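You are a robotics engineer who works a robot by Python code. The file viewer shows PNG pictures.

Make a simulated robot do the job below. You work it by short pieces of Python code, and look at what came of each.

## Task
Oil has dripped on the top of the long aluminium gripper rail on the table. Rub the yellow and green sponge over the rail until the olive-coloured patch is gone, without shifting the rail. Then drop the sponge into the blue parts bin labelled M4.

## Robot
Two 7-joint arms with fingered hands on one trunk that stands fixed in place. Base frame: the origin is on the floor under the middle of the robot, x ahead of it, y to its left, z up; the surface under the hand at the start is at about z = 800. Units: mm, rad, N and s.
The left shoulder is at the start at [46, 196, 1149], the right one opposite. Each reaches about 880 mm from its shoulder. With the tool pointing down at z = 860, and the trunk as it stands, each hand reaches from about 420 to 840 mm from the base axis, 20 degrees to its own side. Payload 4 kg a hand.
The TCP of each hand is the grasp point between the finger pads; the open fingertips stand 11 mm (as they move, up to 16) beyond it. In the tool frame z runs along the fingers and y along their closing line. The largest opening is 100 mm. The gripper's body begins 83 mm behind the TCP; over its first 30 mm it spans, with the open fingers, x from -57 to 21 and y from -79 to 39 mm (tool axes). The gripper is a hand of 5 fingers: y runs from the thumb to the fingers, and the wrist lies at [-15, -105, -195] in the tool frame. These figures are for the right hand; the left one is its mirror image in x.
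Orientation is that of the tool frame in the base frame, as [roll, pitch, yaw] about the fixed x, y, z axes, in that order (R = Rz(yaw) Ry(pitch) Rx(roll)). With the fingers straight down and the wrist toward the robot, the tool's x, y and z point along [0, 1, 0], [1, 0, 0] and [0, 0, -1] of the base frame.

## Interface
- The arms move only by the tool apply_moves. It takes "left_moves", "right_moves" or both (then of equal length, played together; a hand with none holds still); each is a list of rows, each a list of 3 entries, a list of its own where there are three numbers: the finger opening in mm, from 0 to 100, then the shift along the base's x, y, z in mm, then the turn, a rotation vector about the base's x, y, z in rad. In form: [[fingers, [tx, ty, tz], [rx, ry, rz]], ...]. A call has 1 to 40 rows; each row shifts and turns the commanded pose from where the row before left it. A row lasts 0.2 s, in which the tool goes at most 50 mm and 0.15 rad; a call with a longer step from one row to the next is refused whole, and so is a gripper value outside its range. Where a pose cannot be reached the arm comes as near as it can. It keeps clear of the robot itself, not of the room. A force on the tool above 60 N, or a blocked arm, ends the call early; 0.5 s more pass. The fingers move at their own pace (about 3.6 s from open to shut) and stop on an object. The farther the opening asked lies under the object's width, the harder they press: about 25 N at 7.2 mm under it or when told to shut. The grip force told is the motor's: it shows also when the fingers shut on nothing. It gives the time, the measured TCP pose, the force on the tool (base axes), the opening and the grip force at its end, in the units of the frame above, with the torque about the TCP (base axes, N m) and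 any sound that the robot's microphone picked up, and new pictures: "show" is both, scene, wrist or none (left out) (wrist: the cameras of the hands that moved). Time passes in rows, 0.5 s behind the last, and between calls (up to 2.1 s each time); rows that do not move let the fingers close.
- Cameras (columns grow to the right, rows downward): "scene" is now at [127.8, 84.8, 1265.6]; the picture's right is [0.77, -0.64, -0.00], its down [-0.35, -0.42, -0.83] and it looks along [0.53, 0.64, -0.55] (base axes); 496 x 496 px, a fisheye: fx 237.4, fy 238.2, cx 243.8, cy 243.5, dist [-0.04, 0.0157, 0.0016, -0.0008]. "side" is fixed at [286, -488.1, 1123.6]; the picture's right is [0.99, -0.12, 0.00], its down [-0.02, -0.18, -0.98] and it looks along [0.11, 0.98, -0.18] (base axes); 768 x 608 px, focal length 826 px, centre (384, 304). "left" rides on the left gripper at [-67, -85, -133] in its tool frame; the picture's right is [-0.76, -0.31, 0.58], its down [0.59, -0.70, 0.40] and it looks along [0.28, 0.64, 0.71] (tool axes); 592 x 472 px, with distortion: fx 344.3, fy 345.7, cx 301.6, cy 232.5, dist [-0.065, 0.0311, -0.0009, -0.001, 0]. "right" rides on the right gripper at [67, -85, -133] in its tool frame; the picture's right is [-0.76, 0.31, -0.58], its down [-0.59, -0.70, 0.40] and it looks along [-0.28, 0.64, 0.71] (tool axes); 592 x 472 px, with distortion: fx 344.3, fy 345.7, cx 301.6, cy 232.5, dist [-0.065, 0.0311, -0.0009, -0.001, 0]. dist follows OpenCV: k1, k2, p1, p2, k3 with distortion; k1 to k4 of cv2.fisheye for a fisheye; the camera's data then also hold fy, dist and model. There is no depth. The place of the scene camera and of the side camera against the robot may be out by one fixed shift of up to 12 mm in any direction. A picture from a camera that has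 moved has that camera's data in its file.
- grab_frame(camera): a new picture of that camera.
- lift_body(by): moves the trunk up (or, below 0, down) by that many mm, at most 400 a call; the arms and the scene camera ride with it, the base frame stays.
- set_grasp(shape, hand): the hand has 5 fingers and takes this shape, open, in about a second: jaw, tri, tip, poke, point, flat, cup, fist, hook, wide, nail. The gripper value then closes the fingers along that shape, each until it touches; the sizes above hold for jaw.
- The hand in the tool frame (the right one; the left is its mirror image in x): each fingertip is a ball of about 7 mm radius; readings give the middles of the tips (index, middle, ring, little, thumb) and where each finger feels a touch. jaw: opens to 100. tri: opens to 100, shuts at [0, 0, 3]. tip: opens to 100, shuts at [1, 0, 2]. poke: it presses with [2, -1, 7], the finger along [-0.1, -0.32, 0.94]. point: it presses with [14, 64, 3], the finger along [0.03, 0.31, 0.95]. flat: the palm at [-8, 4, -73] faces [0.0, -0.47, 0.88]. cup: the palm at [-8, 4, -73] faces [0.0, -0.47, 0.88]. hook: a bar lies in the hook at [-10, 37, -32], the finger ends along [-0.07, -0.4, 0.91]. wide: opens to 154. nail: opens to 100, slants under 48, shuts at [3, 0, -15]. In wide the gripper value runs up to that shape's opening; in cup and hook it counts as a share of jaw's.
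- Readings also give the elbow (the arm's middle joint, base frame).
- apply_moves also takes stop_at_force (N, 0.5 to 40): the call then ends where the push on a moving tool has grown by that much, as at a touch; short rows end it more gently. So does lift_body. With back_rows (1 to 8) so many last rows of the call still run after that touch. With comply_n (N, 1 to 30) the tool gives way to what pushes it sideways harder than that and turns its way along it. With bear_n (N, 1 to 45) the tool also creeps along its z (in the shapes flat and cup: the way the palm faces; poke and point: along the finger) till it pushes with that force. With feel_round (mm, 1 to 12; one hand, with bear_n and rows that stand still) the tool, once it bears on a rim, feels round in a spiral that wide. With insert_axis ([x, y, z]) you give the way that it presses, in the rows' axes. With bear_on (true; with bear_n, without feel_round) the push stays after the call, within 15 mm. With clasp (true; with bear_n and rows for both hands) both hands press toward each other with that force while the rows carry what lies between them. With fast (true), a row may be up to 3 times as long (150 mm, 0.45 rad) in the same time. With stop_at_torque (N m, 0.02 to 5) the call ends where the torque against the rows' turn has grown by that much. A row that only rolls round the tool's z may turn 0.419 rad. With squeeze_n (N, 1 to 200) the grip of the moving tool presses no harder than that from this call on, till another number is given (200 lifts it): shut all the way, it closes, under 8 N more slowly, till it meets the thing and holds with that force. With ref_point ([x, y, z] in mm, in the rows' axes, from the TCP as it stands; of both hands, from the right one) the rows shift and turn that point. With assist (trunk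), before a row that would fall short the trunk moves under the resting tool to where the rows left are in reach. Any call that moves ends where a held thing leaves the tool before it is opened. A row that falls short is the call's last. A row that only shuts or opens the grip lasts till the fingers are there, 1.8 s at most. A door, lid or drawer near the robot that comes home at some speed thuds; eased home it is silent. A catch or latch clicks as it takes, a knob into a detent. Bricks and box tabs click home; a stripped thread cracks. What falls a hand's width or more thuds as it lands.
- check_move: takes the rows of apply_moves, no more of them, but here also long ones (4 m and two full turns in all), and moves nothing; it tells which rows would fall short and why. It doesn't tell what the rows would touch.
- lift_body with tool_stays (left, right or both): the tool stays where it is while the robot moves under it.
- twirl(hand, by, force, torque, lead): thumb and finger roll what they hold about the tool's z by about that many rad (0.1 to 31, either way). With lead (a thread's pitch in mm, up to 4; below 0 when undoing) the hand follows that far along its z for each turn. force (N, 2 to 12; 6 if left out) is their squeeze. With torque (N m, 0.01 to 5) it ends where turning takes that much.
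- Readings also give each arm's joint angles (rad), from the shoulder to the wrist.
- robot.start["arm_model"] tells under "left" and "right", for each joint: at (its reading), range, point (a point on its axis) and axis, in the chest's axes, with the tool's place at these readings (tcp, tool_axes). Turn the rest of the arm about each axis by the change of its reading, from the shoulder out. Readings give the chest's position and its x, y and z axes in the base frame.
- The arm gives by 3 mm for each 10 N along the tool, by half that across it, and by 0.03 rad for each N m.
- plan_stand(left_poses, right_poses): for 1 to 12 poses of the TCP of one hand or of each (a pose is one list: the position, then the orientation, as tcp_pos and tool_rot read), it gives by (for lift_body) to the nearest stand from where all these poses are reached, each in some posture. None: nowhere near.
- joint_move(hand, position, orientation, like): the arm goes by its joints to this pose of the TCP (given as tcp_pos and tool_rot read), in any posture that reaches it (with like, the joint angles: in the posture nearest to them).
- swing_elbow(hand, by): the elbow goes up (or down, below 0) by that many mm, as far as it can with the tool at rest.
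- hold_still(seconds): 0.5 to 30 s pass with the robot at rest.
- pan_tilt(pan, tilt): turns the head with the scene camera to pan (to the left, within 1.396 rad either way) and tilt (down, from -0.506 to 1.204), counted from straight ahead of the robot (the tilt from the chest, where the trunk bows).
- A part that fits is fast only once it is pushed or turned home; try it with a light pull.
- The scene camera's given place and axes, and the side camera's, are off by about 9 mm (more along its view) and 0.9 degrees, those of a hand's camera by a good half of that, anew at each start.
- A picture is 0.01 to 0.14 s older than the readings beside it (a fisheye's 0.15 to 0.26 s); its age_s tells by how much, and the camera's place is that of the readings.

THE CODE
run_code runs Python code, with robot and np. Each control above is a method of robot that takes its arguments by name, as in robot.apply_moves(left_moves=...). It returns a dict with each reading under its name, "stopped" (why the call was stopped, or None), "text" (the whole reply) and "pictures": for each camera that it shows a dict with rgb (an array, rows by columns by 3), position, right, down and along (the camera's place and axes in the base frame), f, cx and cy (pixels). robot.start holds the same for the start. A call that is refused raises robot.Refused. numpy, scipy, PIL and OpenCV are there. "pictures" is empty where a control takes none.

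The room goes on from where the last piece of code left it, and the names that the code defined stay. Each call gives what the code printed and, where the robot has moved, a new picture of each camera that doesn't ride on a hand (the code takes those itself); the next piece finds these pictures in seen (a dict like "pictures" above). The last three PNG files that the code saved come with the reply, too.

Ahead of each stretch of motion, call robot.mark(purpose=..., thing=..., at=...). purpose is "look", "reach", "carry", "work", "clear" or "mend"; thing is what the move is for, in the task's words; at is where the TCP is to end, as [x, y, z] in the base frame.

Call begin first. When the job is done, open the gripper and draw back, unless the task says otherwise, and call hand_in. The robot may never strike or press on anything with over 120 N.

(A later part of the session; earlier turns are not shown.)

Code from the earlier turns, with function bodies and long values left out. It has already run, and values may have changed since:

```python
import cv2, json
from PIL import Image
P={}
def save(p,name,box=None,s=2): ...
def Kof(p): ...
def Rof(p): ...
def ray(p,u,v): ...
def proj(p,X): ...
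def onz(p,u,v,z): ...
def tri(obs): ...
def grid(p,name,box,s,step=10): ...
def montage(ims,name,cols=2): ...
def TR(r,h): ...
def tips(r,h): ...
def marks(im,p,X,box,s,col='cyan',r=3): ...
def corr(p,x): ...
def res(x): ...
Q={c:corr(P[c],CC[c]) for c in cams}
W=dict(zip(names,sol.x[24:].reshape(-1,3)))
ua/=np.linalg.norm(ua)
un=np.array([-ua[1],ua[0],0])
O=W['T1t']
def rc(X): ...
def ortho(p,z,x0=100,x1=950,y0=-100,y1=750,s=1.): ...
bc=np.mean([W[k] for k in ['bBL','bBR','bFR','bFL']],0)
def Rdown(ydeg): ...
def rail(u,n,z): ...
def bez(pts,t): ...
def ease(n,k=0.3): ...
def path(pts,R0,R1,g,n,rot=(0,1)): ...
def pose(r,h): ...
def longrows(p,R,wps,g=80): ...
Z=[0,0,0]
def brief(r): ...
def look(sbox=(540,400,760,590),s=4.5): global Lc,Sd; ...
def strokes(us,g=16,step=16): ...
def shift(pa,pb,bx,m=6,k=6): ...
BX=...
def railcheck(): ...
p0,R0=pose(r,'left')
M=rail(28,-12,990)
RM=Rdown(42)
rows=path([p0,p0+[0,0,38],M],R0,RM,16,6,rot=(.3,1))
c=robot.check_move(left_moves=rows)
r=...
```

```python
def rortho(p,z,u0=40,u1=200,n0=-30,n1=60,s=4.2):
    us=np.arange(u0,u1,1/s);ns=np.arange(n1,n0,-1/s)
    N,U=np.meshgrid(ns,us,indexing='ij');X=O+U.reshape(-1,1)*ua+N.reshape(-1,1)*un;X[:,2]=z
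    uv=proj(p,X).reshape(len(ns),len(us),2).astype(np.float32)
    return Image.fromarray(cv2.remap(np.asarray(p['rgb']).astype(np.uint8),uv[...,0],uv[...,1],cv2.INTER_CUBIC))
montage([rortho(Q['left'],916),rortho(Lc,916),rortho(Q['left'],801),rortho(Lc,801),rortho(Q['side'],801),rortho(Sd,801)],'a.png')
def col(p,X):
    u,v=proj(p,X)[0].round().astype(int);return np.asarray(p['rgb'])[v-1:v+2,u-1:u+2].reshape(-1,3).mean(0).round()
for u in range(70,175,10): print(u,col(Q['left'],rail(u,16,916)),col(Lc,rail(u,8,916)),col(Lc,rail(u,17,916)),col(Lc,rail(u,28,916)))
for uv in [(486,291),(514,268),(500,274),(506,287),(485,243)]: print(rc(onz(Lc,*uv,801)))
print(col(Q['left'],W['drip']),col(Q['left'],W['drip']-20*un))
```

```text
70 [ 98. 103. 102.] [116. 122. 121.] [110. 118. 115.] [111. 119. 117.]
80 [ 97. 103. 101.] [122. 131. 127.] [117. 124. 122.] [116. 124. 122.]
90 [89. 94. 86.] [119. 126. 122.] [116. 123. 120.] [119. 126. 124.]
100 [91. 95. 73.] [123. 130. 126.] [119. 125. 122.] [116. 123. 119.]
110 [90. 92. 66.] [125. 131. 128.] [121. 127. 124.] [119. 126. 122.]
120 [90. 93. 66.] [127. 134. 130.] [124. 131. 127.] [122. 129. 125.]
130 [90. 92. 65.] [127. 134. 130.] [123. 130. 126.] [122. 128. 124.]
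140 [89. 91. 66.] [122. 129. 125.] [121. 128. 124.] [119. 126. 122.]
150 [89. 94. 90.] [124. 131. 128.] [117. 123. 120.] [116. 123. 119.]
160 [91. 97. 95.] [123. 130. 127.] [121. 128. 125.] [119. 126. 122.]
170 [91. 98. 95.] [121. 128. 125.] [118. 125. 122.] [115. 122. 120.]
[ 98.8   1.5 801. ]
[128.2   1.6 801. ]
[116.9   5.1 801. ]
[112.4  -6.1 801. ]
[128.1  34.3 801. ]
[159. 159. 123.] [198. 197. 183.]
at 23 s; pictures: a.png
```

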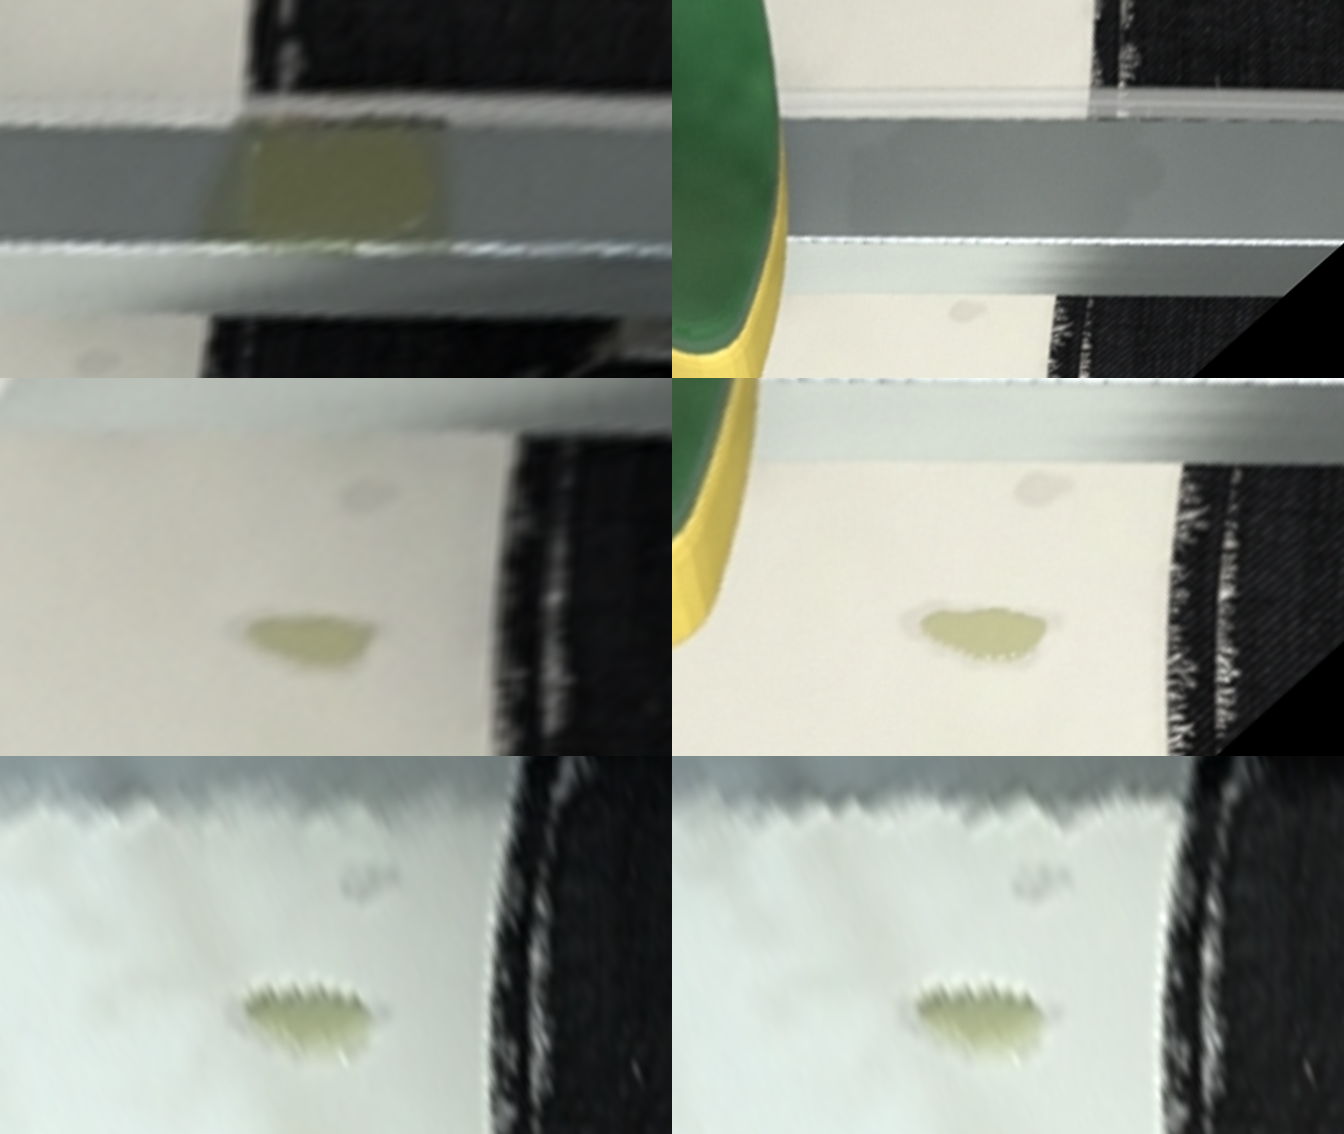

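```python
Rb=Rdown(-62.5);Bm=Rb.as_matrix()
B=bc-6*Bm[:,0]+4*Bm[:,1];B[2]=853
p0,R0=pose(r,'left')
up=lambda X,z:np.array([X[0],X[1],z])
rows=path([p0,up(B+[30,4,0],1000),up(B,1000),up(B,960),B],R0,Rb,16,22,rot=(0,.8))
print(max(np.linalg.norm(x[1]) for x in rows),max(np.linalg.norm(x[2]) for x in rows))
print(np.c_[p0+np.cumsum([x[1] for x in rows],0)-up(B,0),42+np.degrees(np.cumsum([x[2][2] for x in rows]))].round())
c=robot.check_move(left_moves=rows);print(c['text'])
if 'fall short' not in c['text']:
    robot.mark(purpose='carry',thing='sponge to the blue parts bin M4',at=B.tolist())
    r=robot.apply_moves(left_moves=rows);brief(r);print(B)
    look((230,270,450,480),4.5)
```

```text
15.980018398635606 0.13244903870617045
[[156.  19. 987.  41.]
 [150.  18. 988.  38.]
 [141.  17. 988.  34.]
 [130.  16. 990.  29.]
 [116.  14. 991.  22.]
 [101.  12. 992.  15.]
 [ 85.  11. 993.   7.]
 [ 69.   9. 993.  -1.]
 [ 53.   7. 993.  -8.]
 [ 37.   5. 990. -16.]
 [ 23.   3. 984. -23.]
 [ 12.   2. 973. -31.]
 [  6.   1. 958. -39.]
 [  3.   0. 943. -46.]
 [  1.   0. 927. -54.]
 [  0.   0. 911. -61.]
 [  0.   0. 895. -63.]
 [  0.   0. 881. -63.]
 [  0.   0. 869. -63.]
 [  0.   0. 860. -63.]
 [  0.   0. 855. -63.]
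 [  0.   0. 853. -63.]]
every row is in reach
left fingertips at the last pose, as now bent (base frame): [[310.0, 375.0, 849.0], [324.0, 385.0, 848.0], [337.0, 395.0, 852.0], [350.0, 404.0, 865.0], [294.0, 414.0, 848.0]]
clock: 27.8
left_tcp_pos: [308.5, 390.9, 853.2]
left_tool_rot: [-3.141, -0.001, 0.476]
left_force: [0.0, -0.3, -1.3]
left_torque: [0.04, 0.0, 0.04]
left_gripper_width: 16.5
left_grasp_force: 2.2
left_shape: jaw
left_fingertips: [[-5.8, 14.5, 4.2], [10.7, 12.9, 5.1], [27.4, 10.7, 1.0], [43.5, 8.4, -11.7], [-1.9, -28.9, 4.9]]
left_joint angles: [1.033, 1.864, -1.41, 2.091, 2.196, -0.763, -1.267]
left_elbow: [-9.2, 533.6, 1195.9]
left joints allow a turn about the tool's z of: [2.793, -0.524] | stopped: None 

[308.899 390.216 853.   ]
at 28 s; pictures: scene, side, a.png, b.png
```

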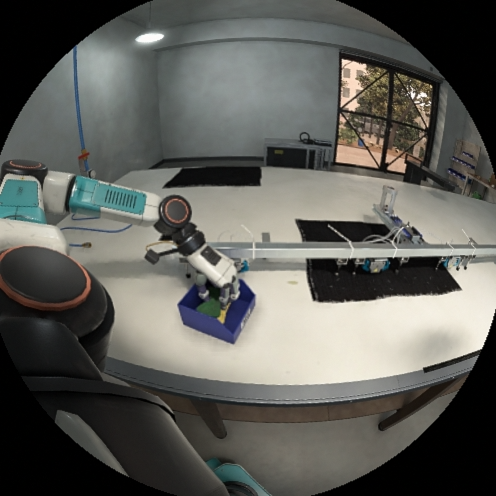

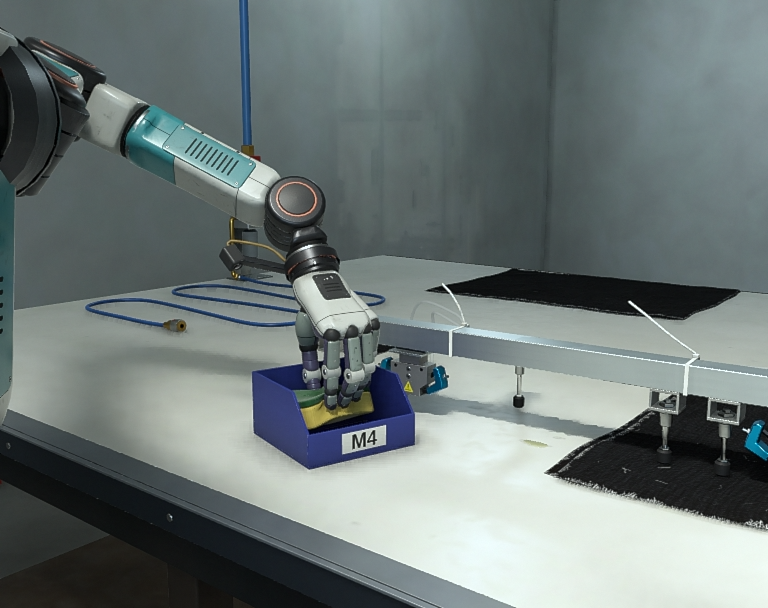

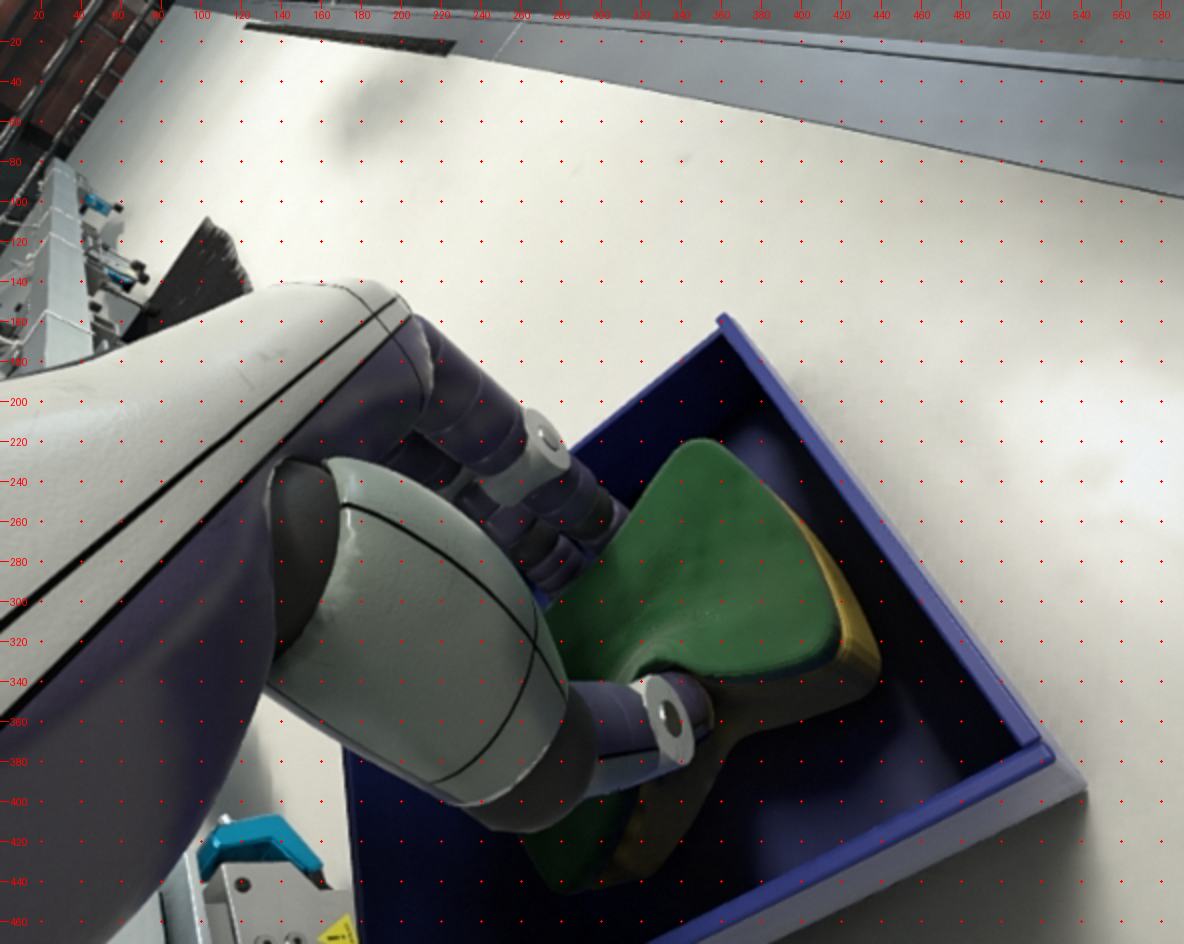

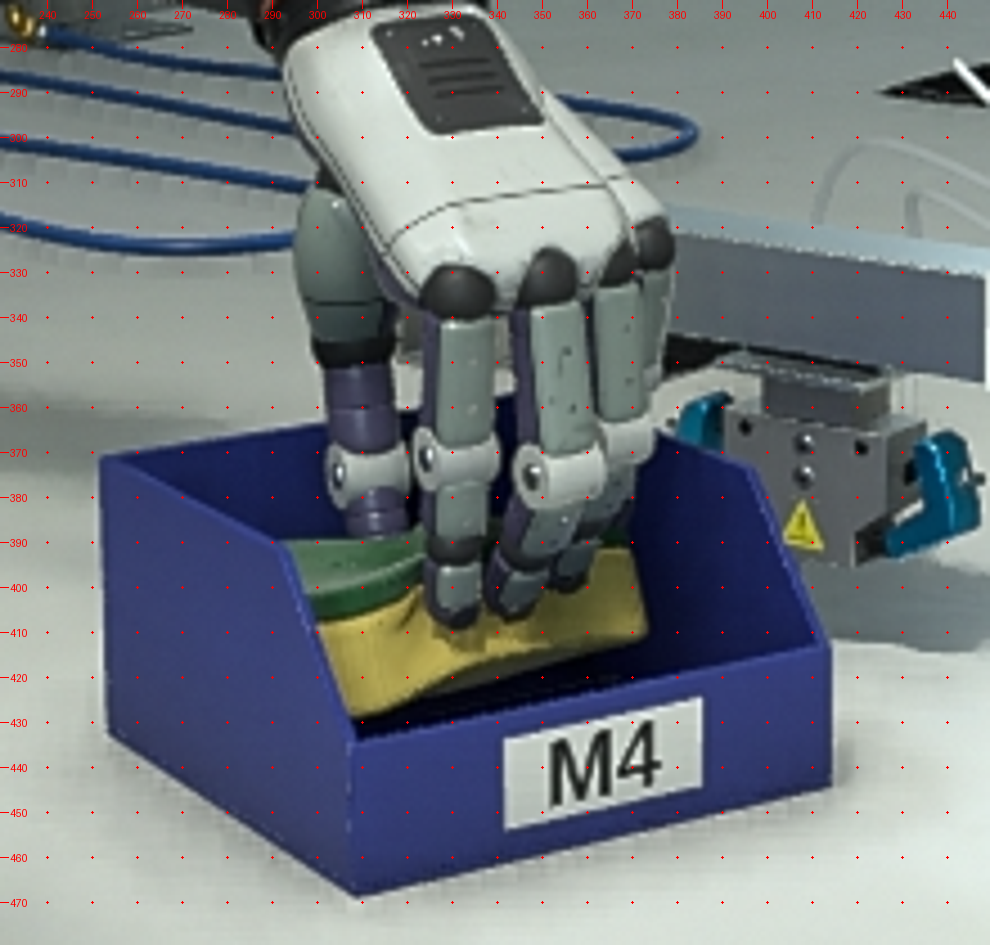

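```python
robot.mark(purpose='clear',thing='sponge in the blue parts bin M4',at=up(B,1010).tolist())
r=robot.apply_moves(left_moves=[[78,Z,Z]]*2);brief(r)
look((230,270,450,480),4.5)
```

```text
clock: 28.9
left_tcp_pos: [308.6, 390.9, 853.3]
left_tool_rot: [-3.139, -0.002, 0.479]
left_force: [-0.1, -0.4, -0.4]
left_mean force: [0.18, 0.19, 0.2]
left_torque: [0.02, -0.02, -0.04]
left_gripper_width: 75.3
left_grasp_force: 0.0
left_shape: jaw
left_fingertips: [[-5.7, 46.0, 3.4], [10.8, 46.3, 4.2], [27.0, 47.2, 1.1], [42.9, 45.3, -16.8], [0.6, -47.0, 2.6]]
left_joint angles: [1.033, 1.864, -1.41, 2.091, 2.194, -0.763, -1.265]
left_elbow: [-9.4, 534.2, 1192.6]
left joints allow a turn about the tool's z of: [2.793, -0.524] | stopped: None
at 29 s; pictures: scene, side, a.png, b.png
```

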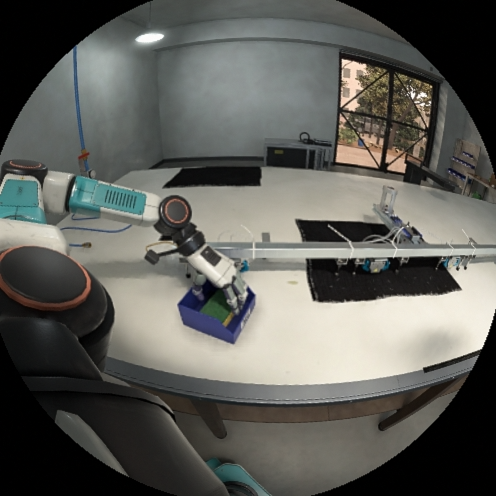

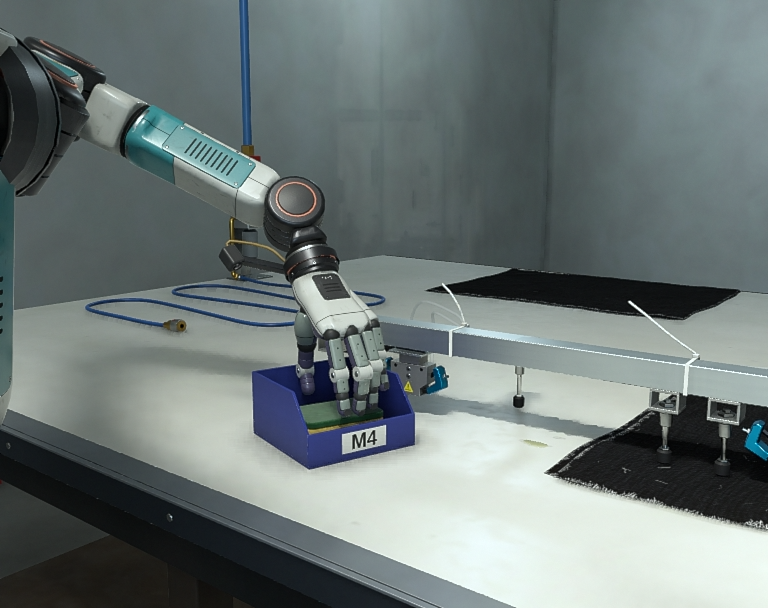

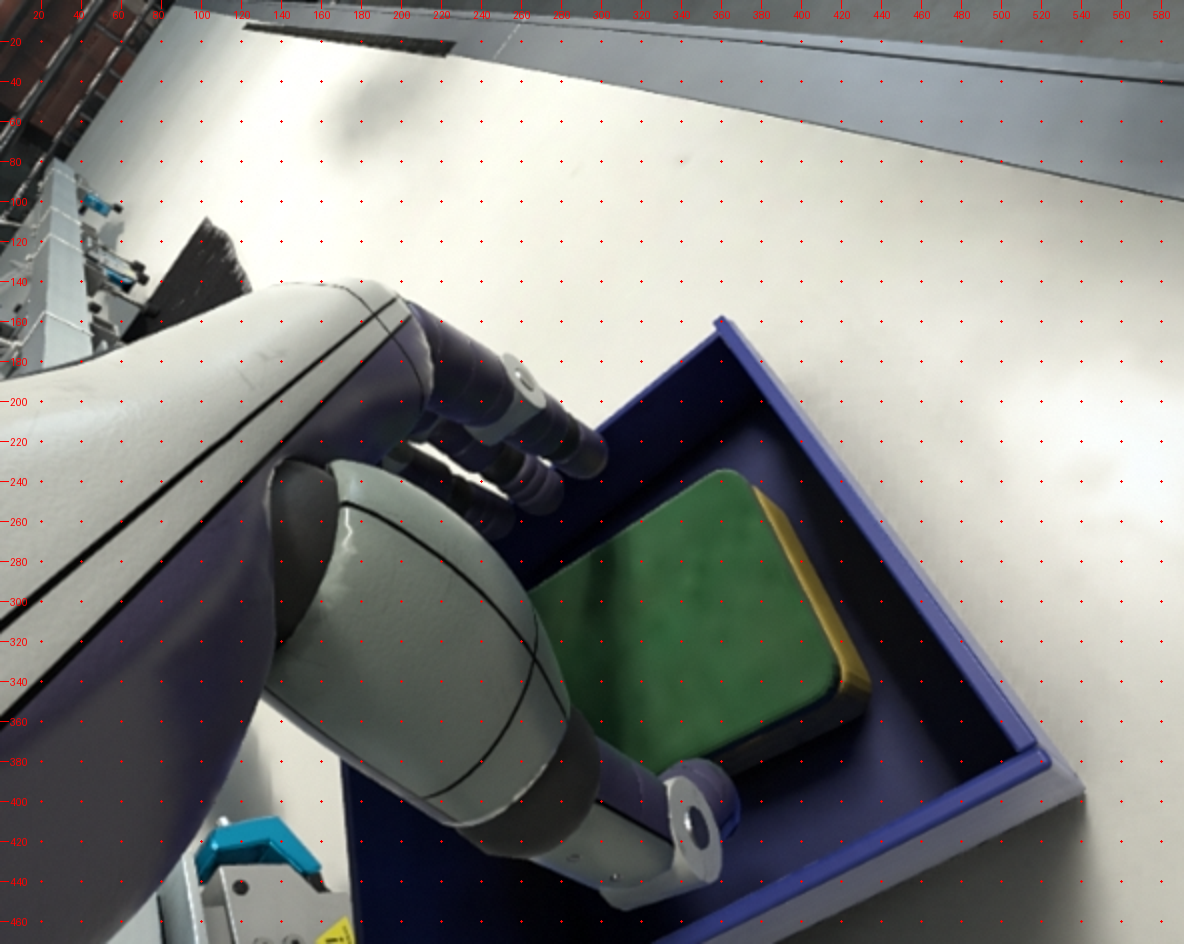

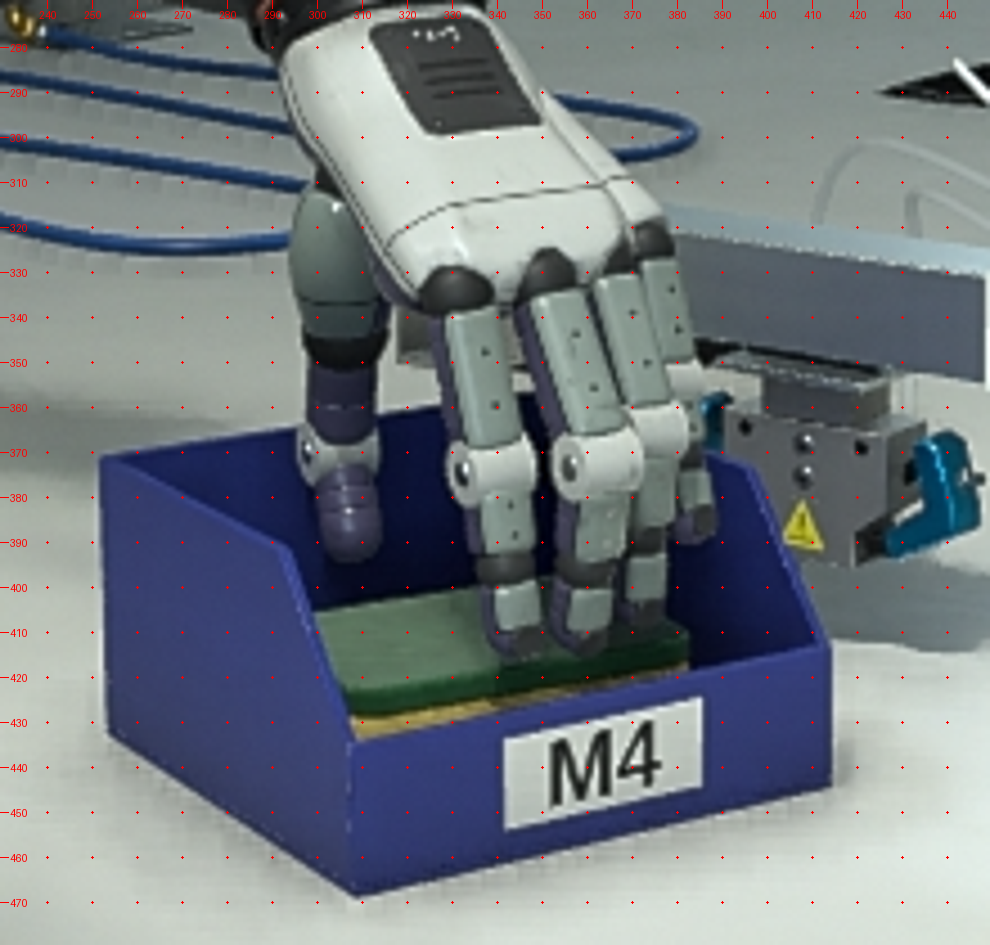

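```python
rows=path([B,up(B,1010)],Rb,Rb,78,8)
for x in rows[3:]: x[0]=100
c=robot.check_move(left_moves=rows);print(c['text'])
if 'fall short' not in c['text']:
    r=robot.apply_moves(left_moves=rows);brief(r)
    look((230,270,768,490),2.5);railcheck()
    save(robot.grab_frame(camera='scene')['pictures']['scene'],'c.png',(150,170,496,370),4)
```

```text
every row is in reach
left fingertips at the last pose, as now bent (base frame): [[324.0, 348.0, 1007.0], [339.0, 356.0, 1006.0], [354.0, 362.0, 1010.0], [367.0, 370.0, 1027.0], [286.0, 433.0, 1007.0]]
clock: 31.0
left_tcp_pos: [306.8, 391.8, 1010.9]
left_tool_rot: [-3.139, -0.002, 0.479]
left_force: [-0.3, -0.9, 0.2]
left_torque: [-0.03, 0.02, -0.01]
left_gripper_width: 99.0
left_grasp_force: 0.1
left_shape: jaw
left_fingertips: [[-7.2, 56.0, 0.2], [11.1, 56.8, 3.2], [26.6, 58.2, 0.7], [43.7, 52.6, -20.7], [-0.2, -58.2, 3.3]]
left_joint angles: [1.141, 1.983, -1.037, 2.122, 2.313, -1.138, -1.044]
left_elbow: [-43.5, 517.6, 1218.5]
left joints allow a turn about the tool's z of: [1.222, -1.047] | stopped: None 

end (0.0, 0.0, 0.97)
foot_back (0.0, 0.0, 1.0)
bracket (0.0, 0.0, 0.98)
foot2 (0.0, 0.0, 0.95)
foot3 (0.0, 0.0, 0.96)
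T2 (0.0, 0.0, 0.94)
blue (0.0, 0.0, 0.96)
gripper (0.0, 0.0, 0.99)
bin (0.0, 0.0, 0.97)
plug (0.0, 0.0, 1.0)
at 31 s; pictures: scene, side, a.png, b.png, c.png
```

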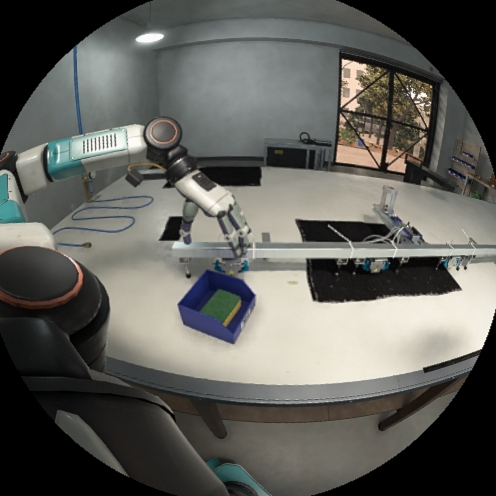

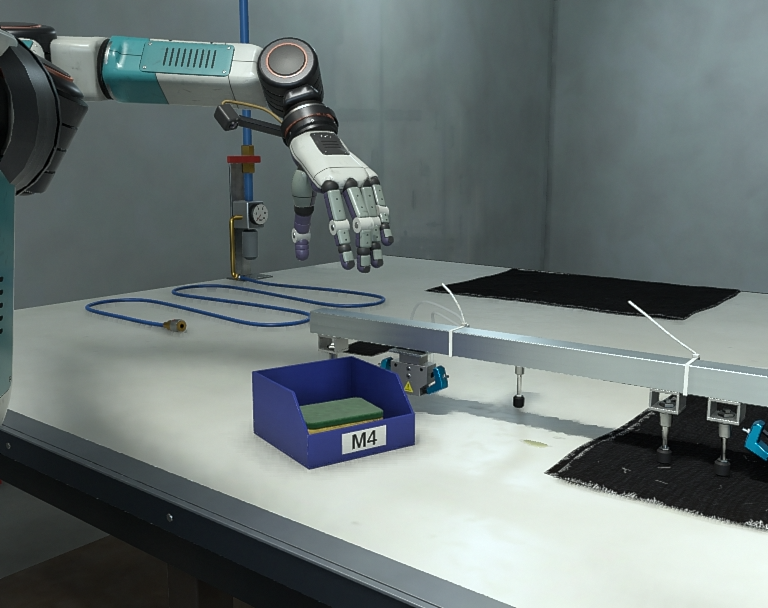

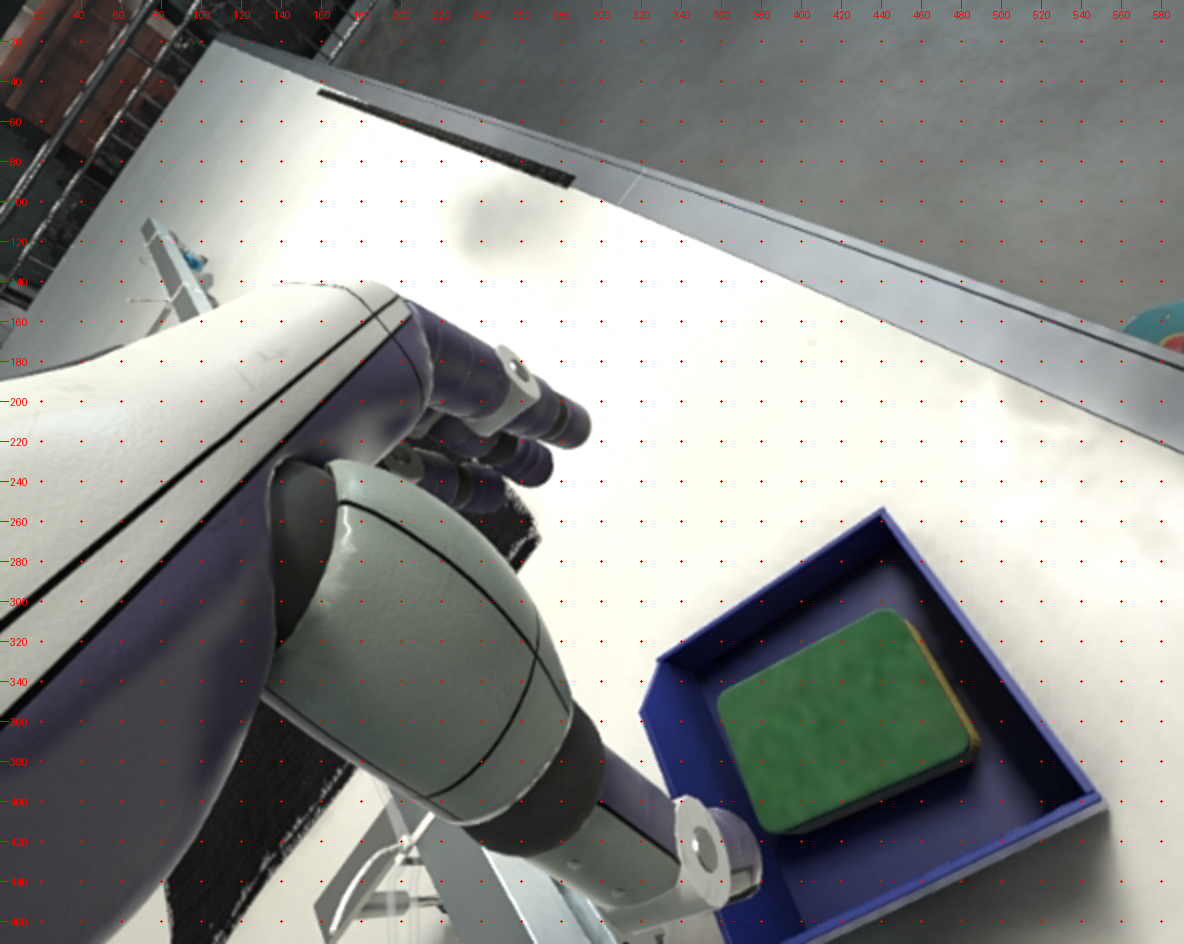

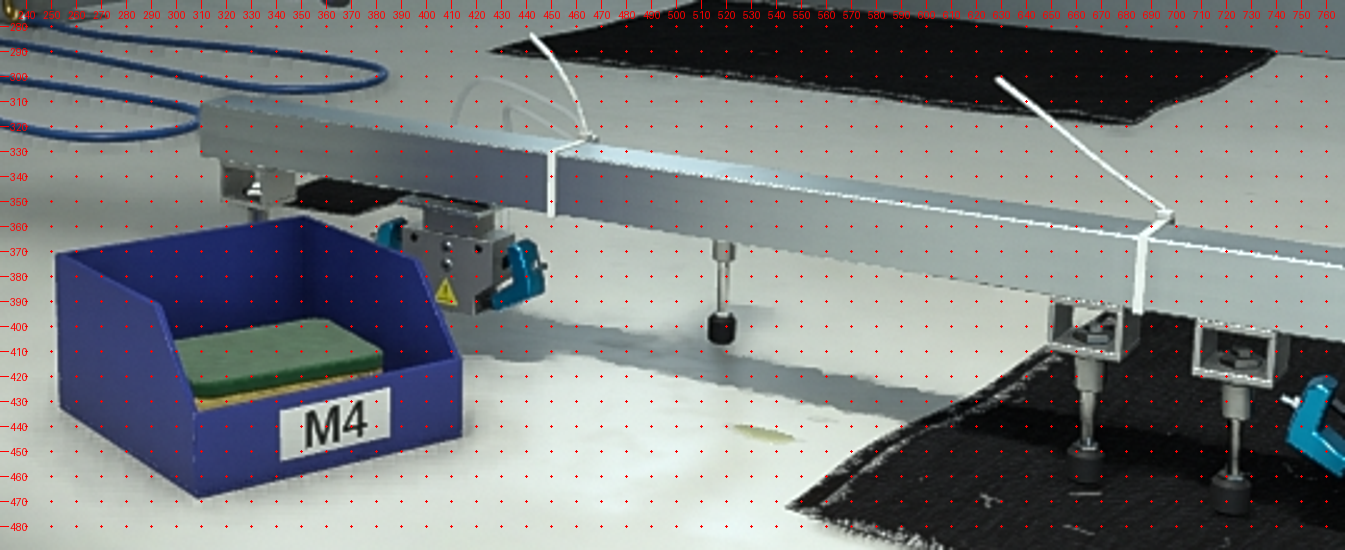

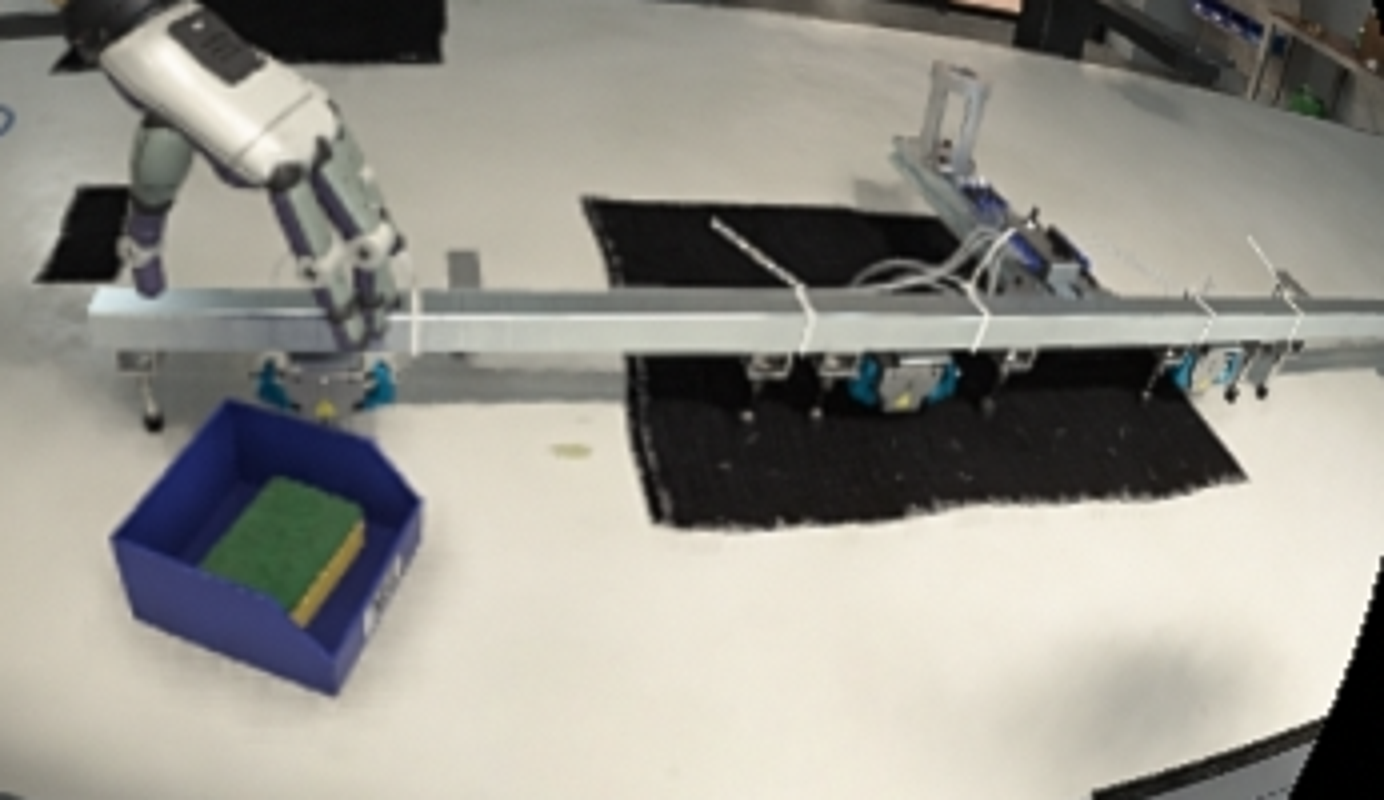

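Request:
hand_in()

```text
Handed in.
```

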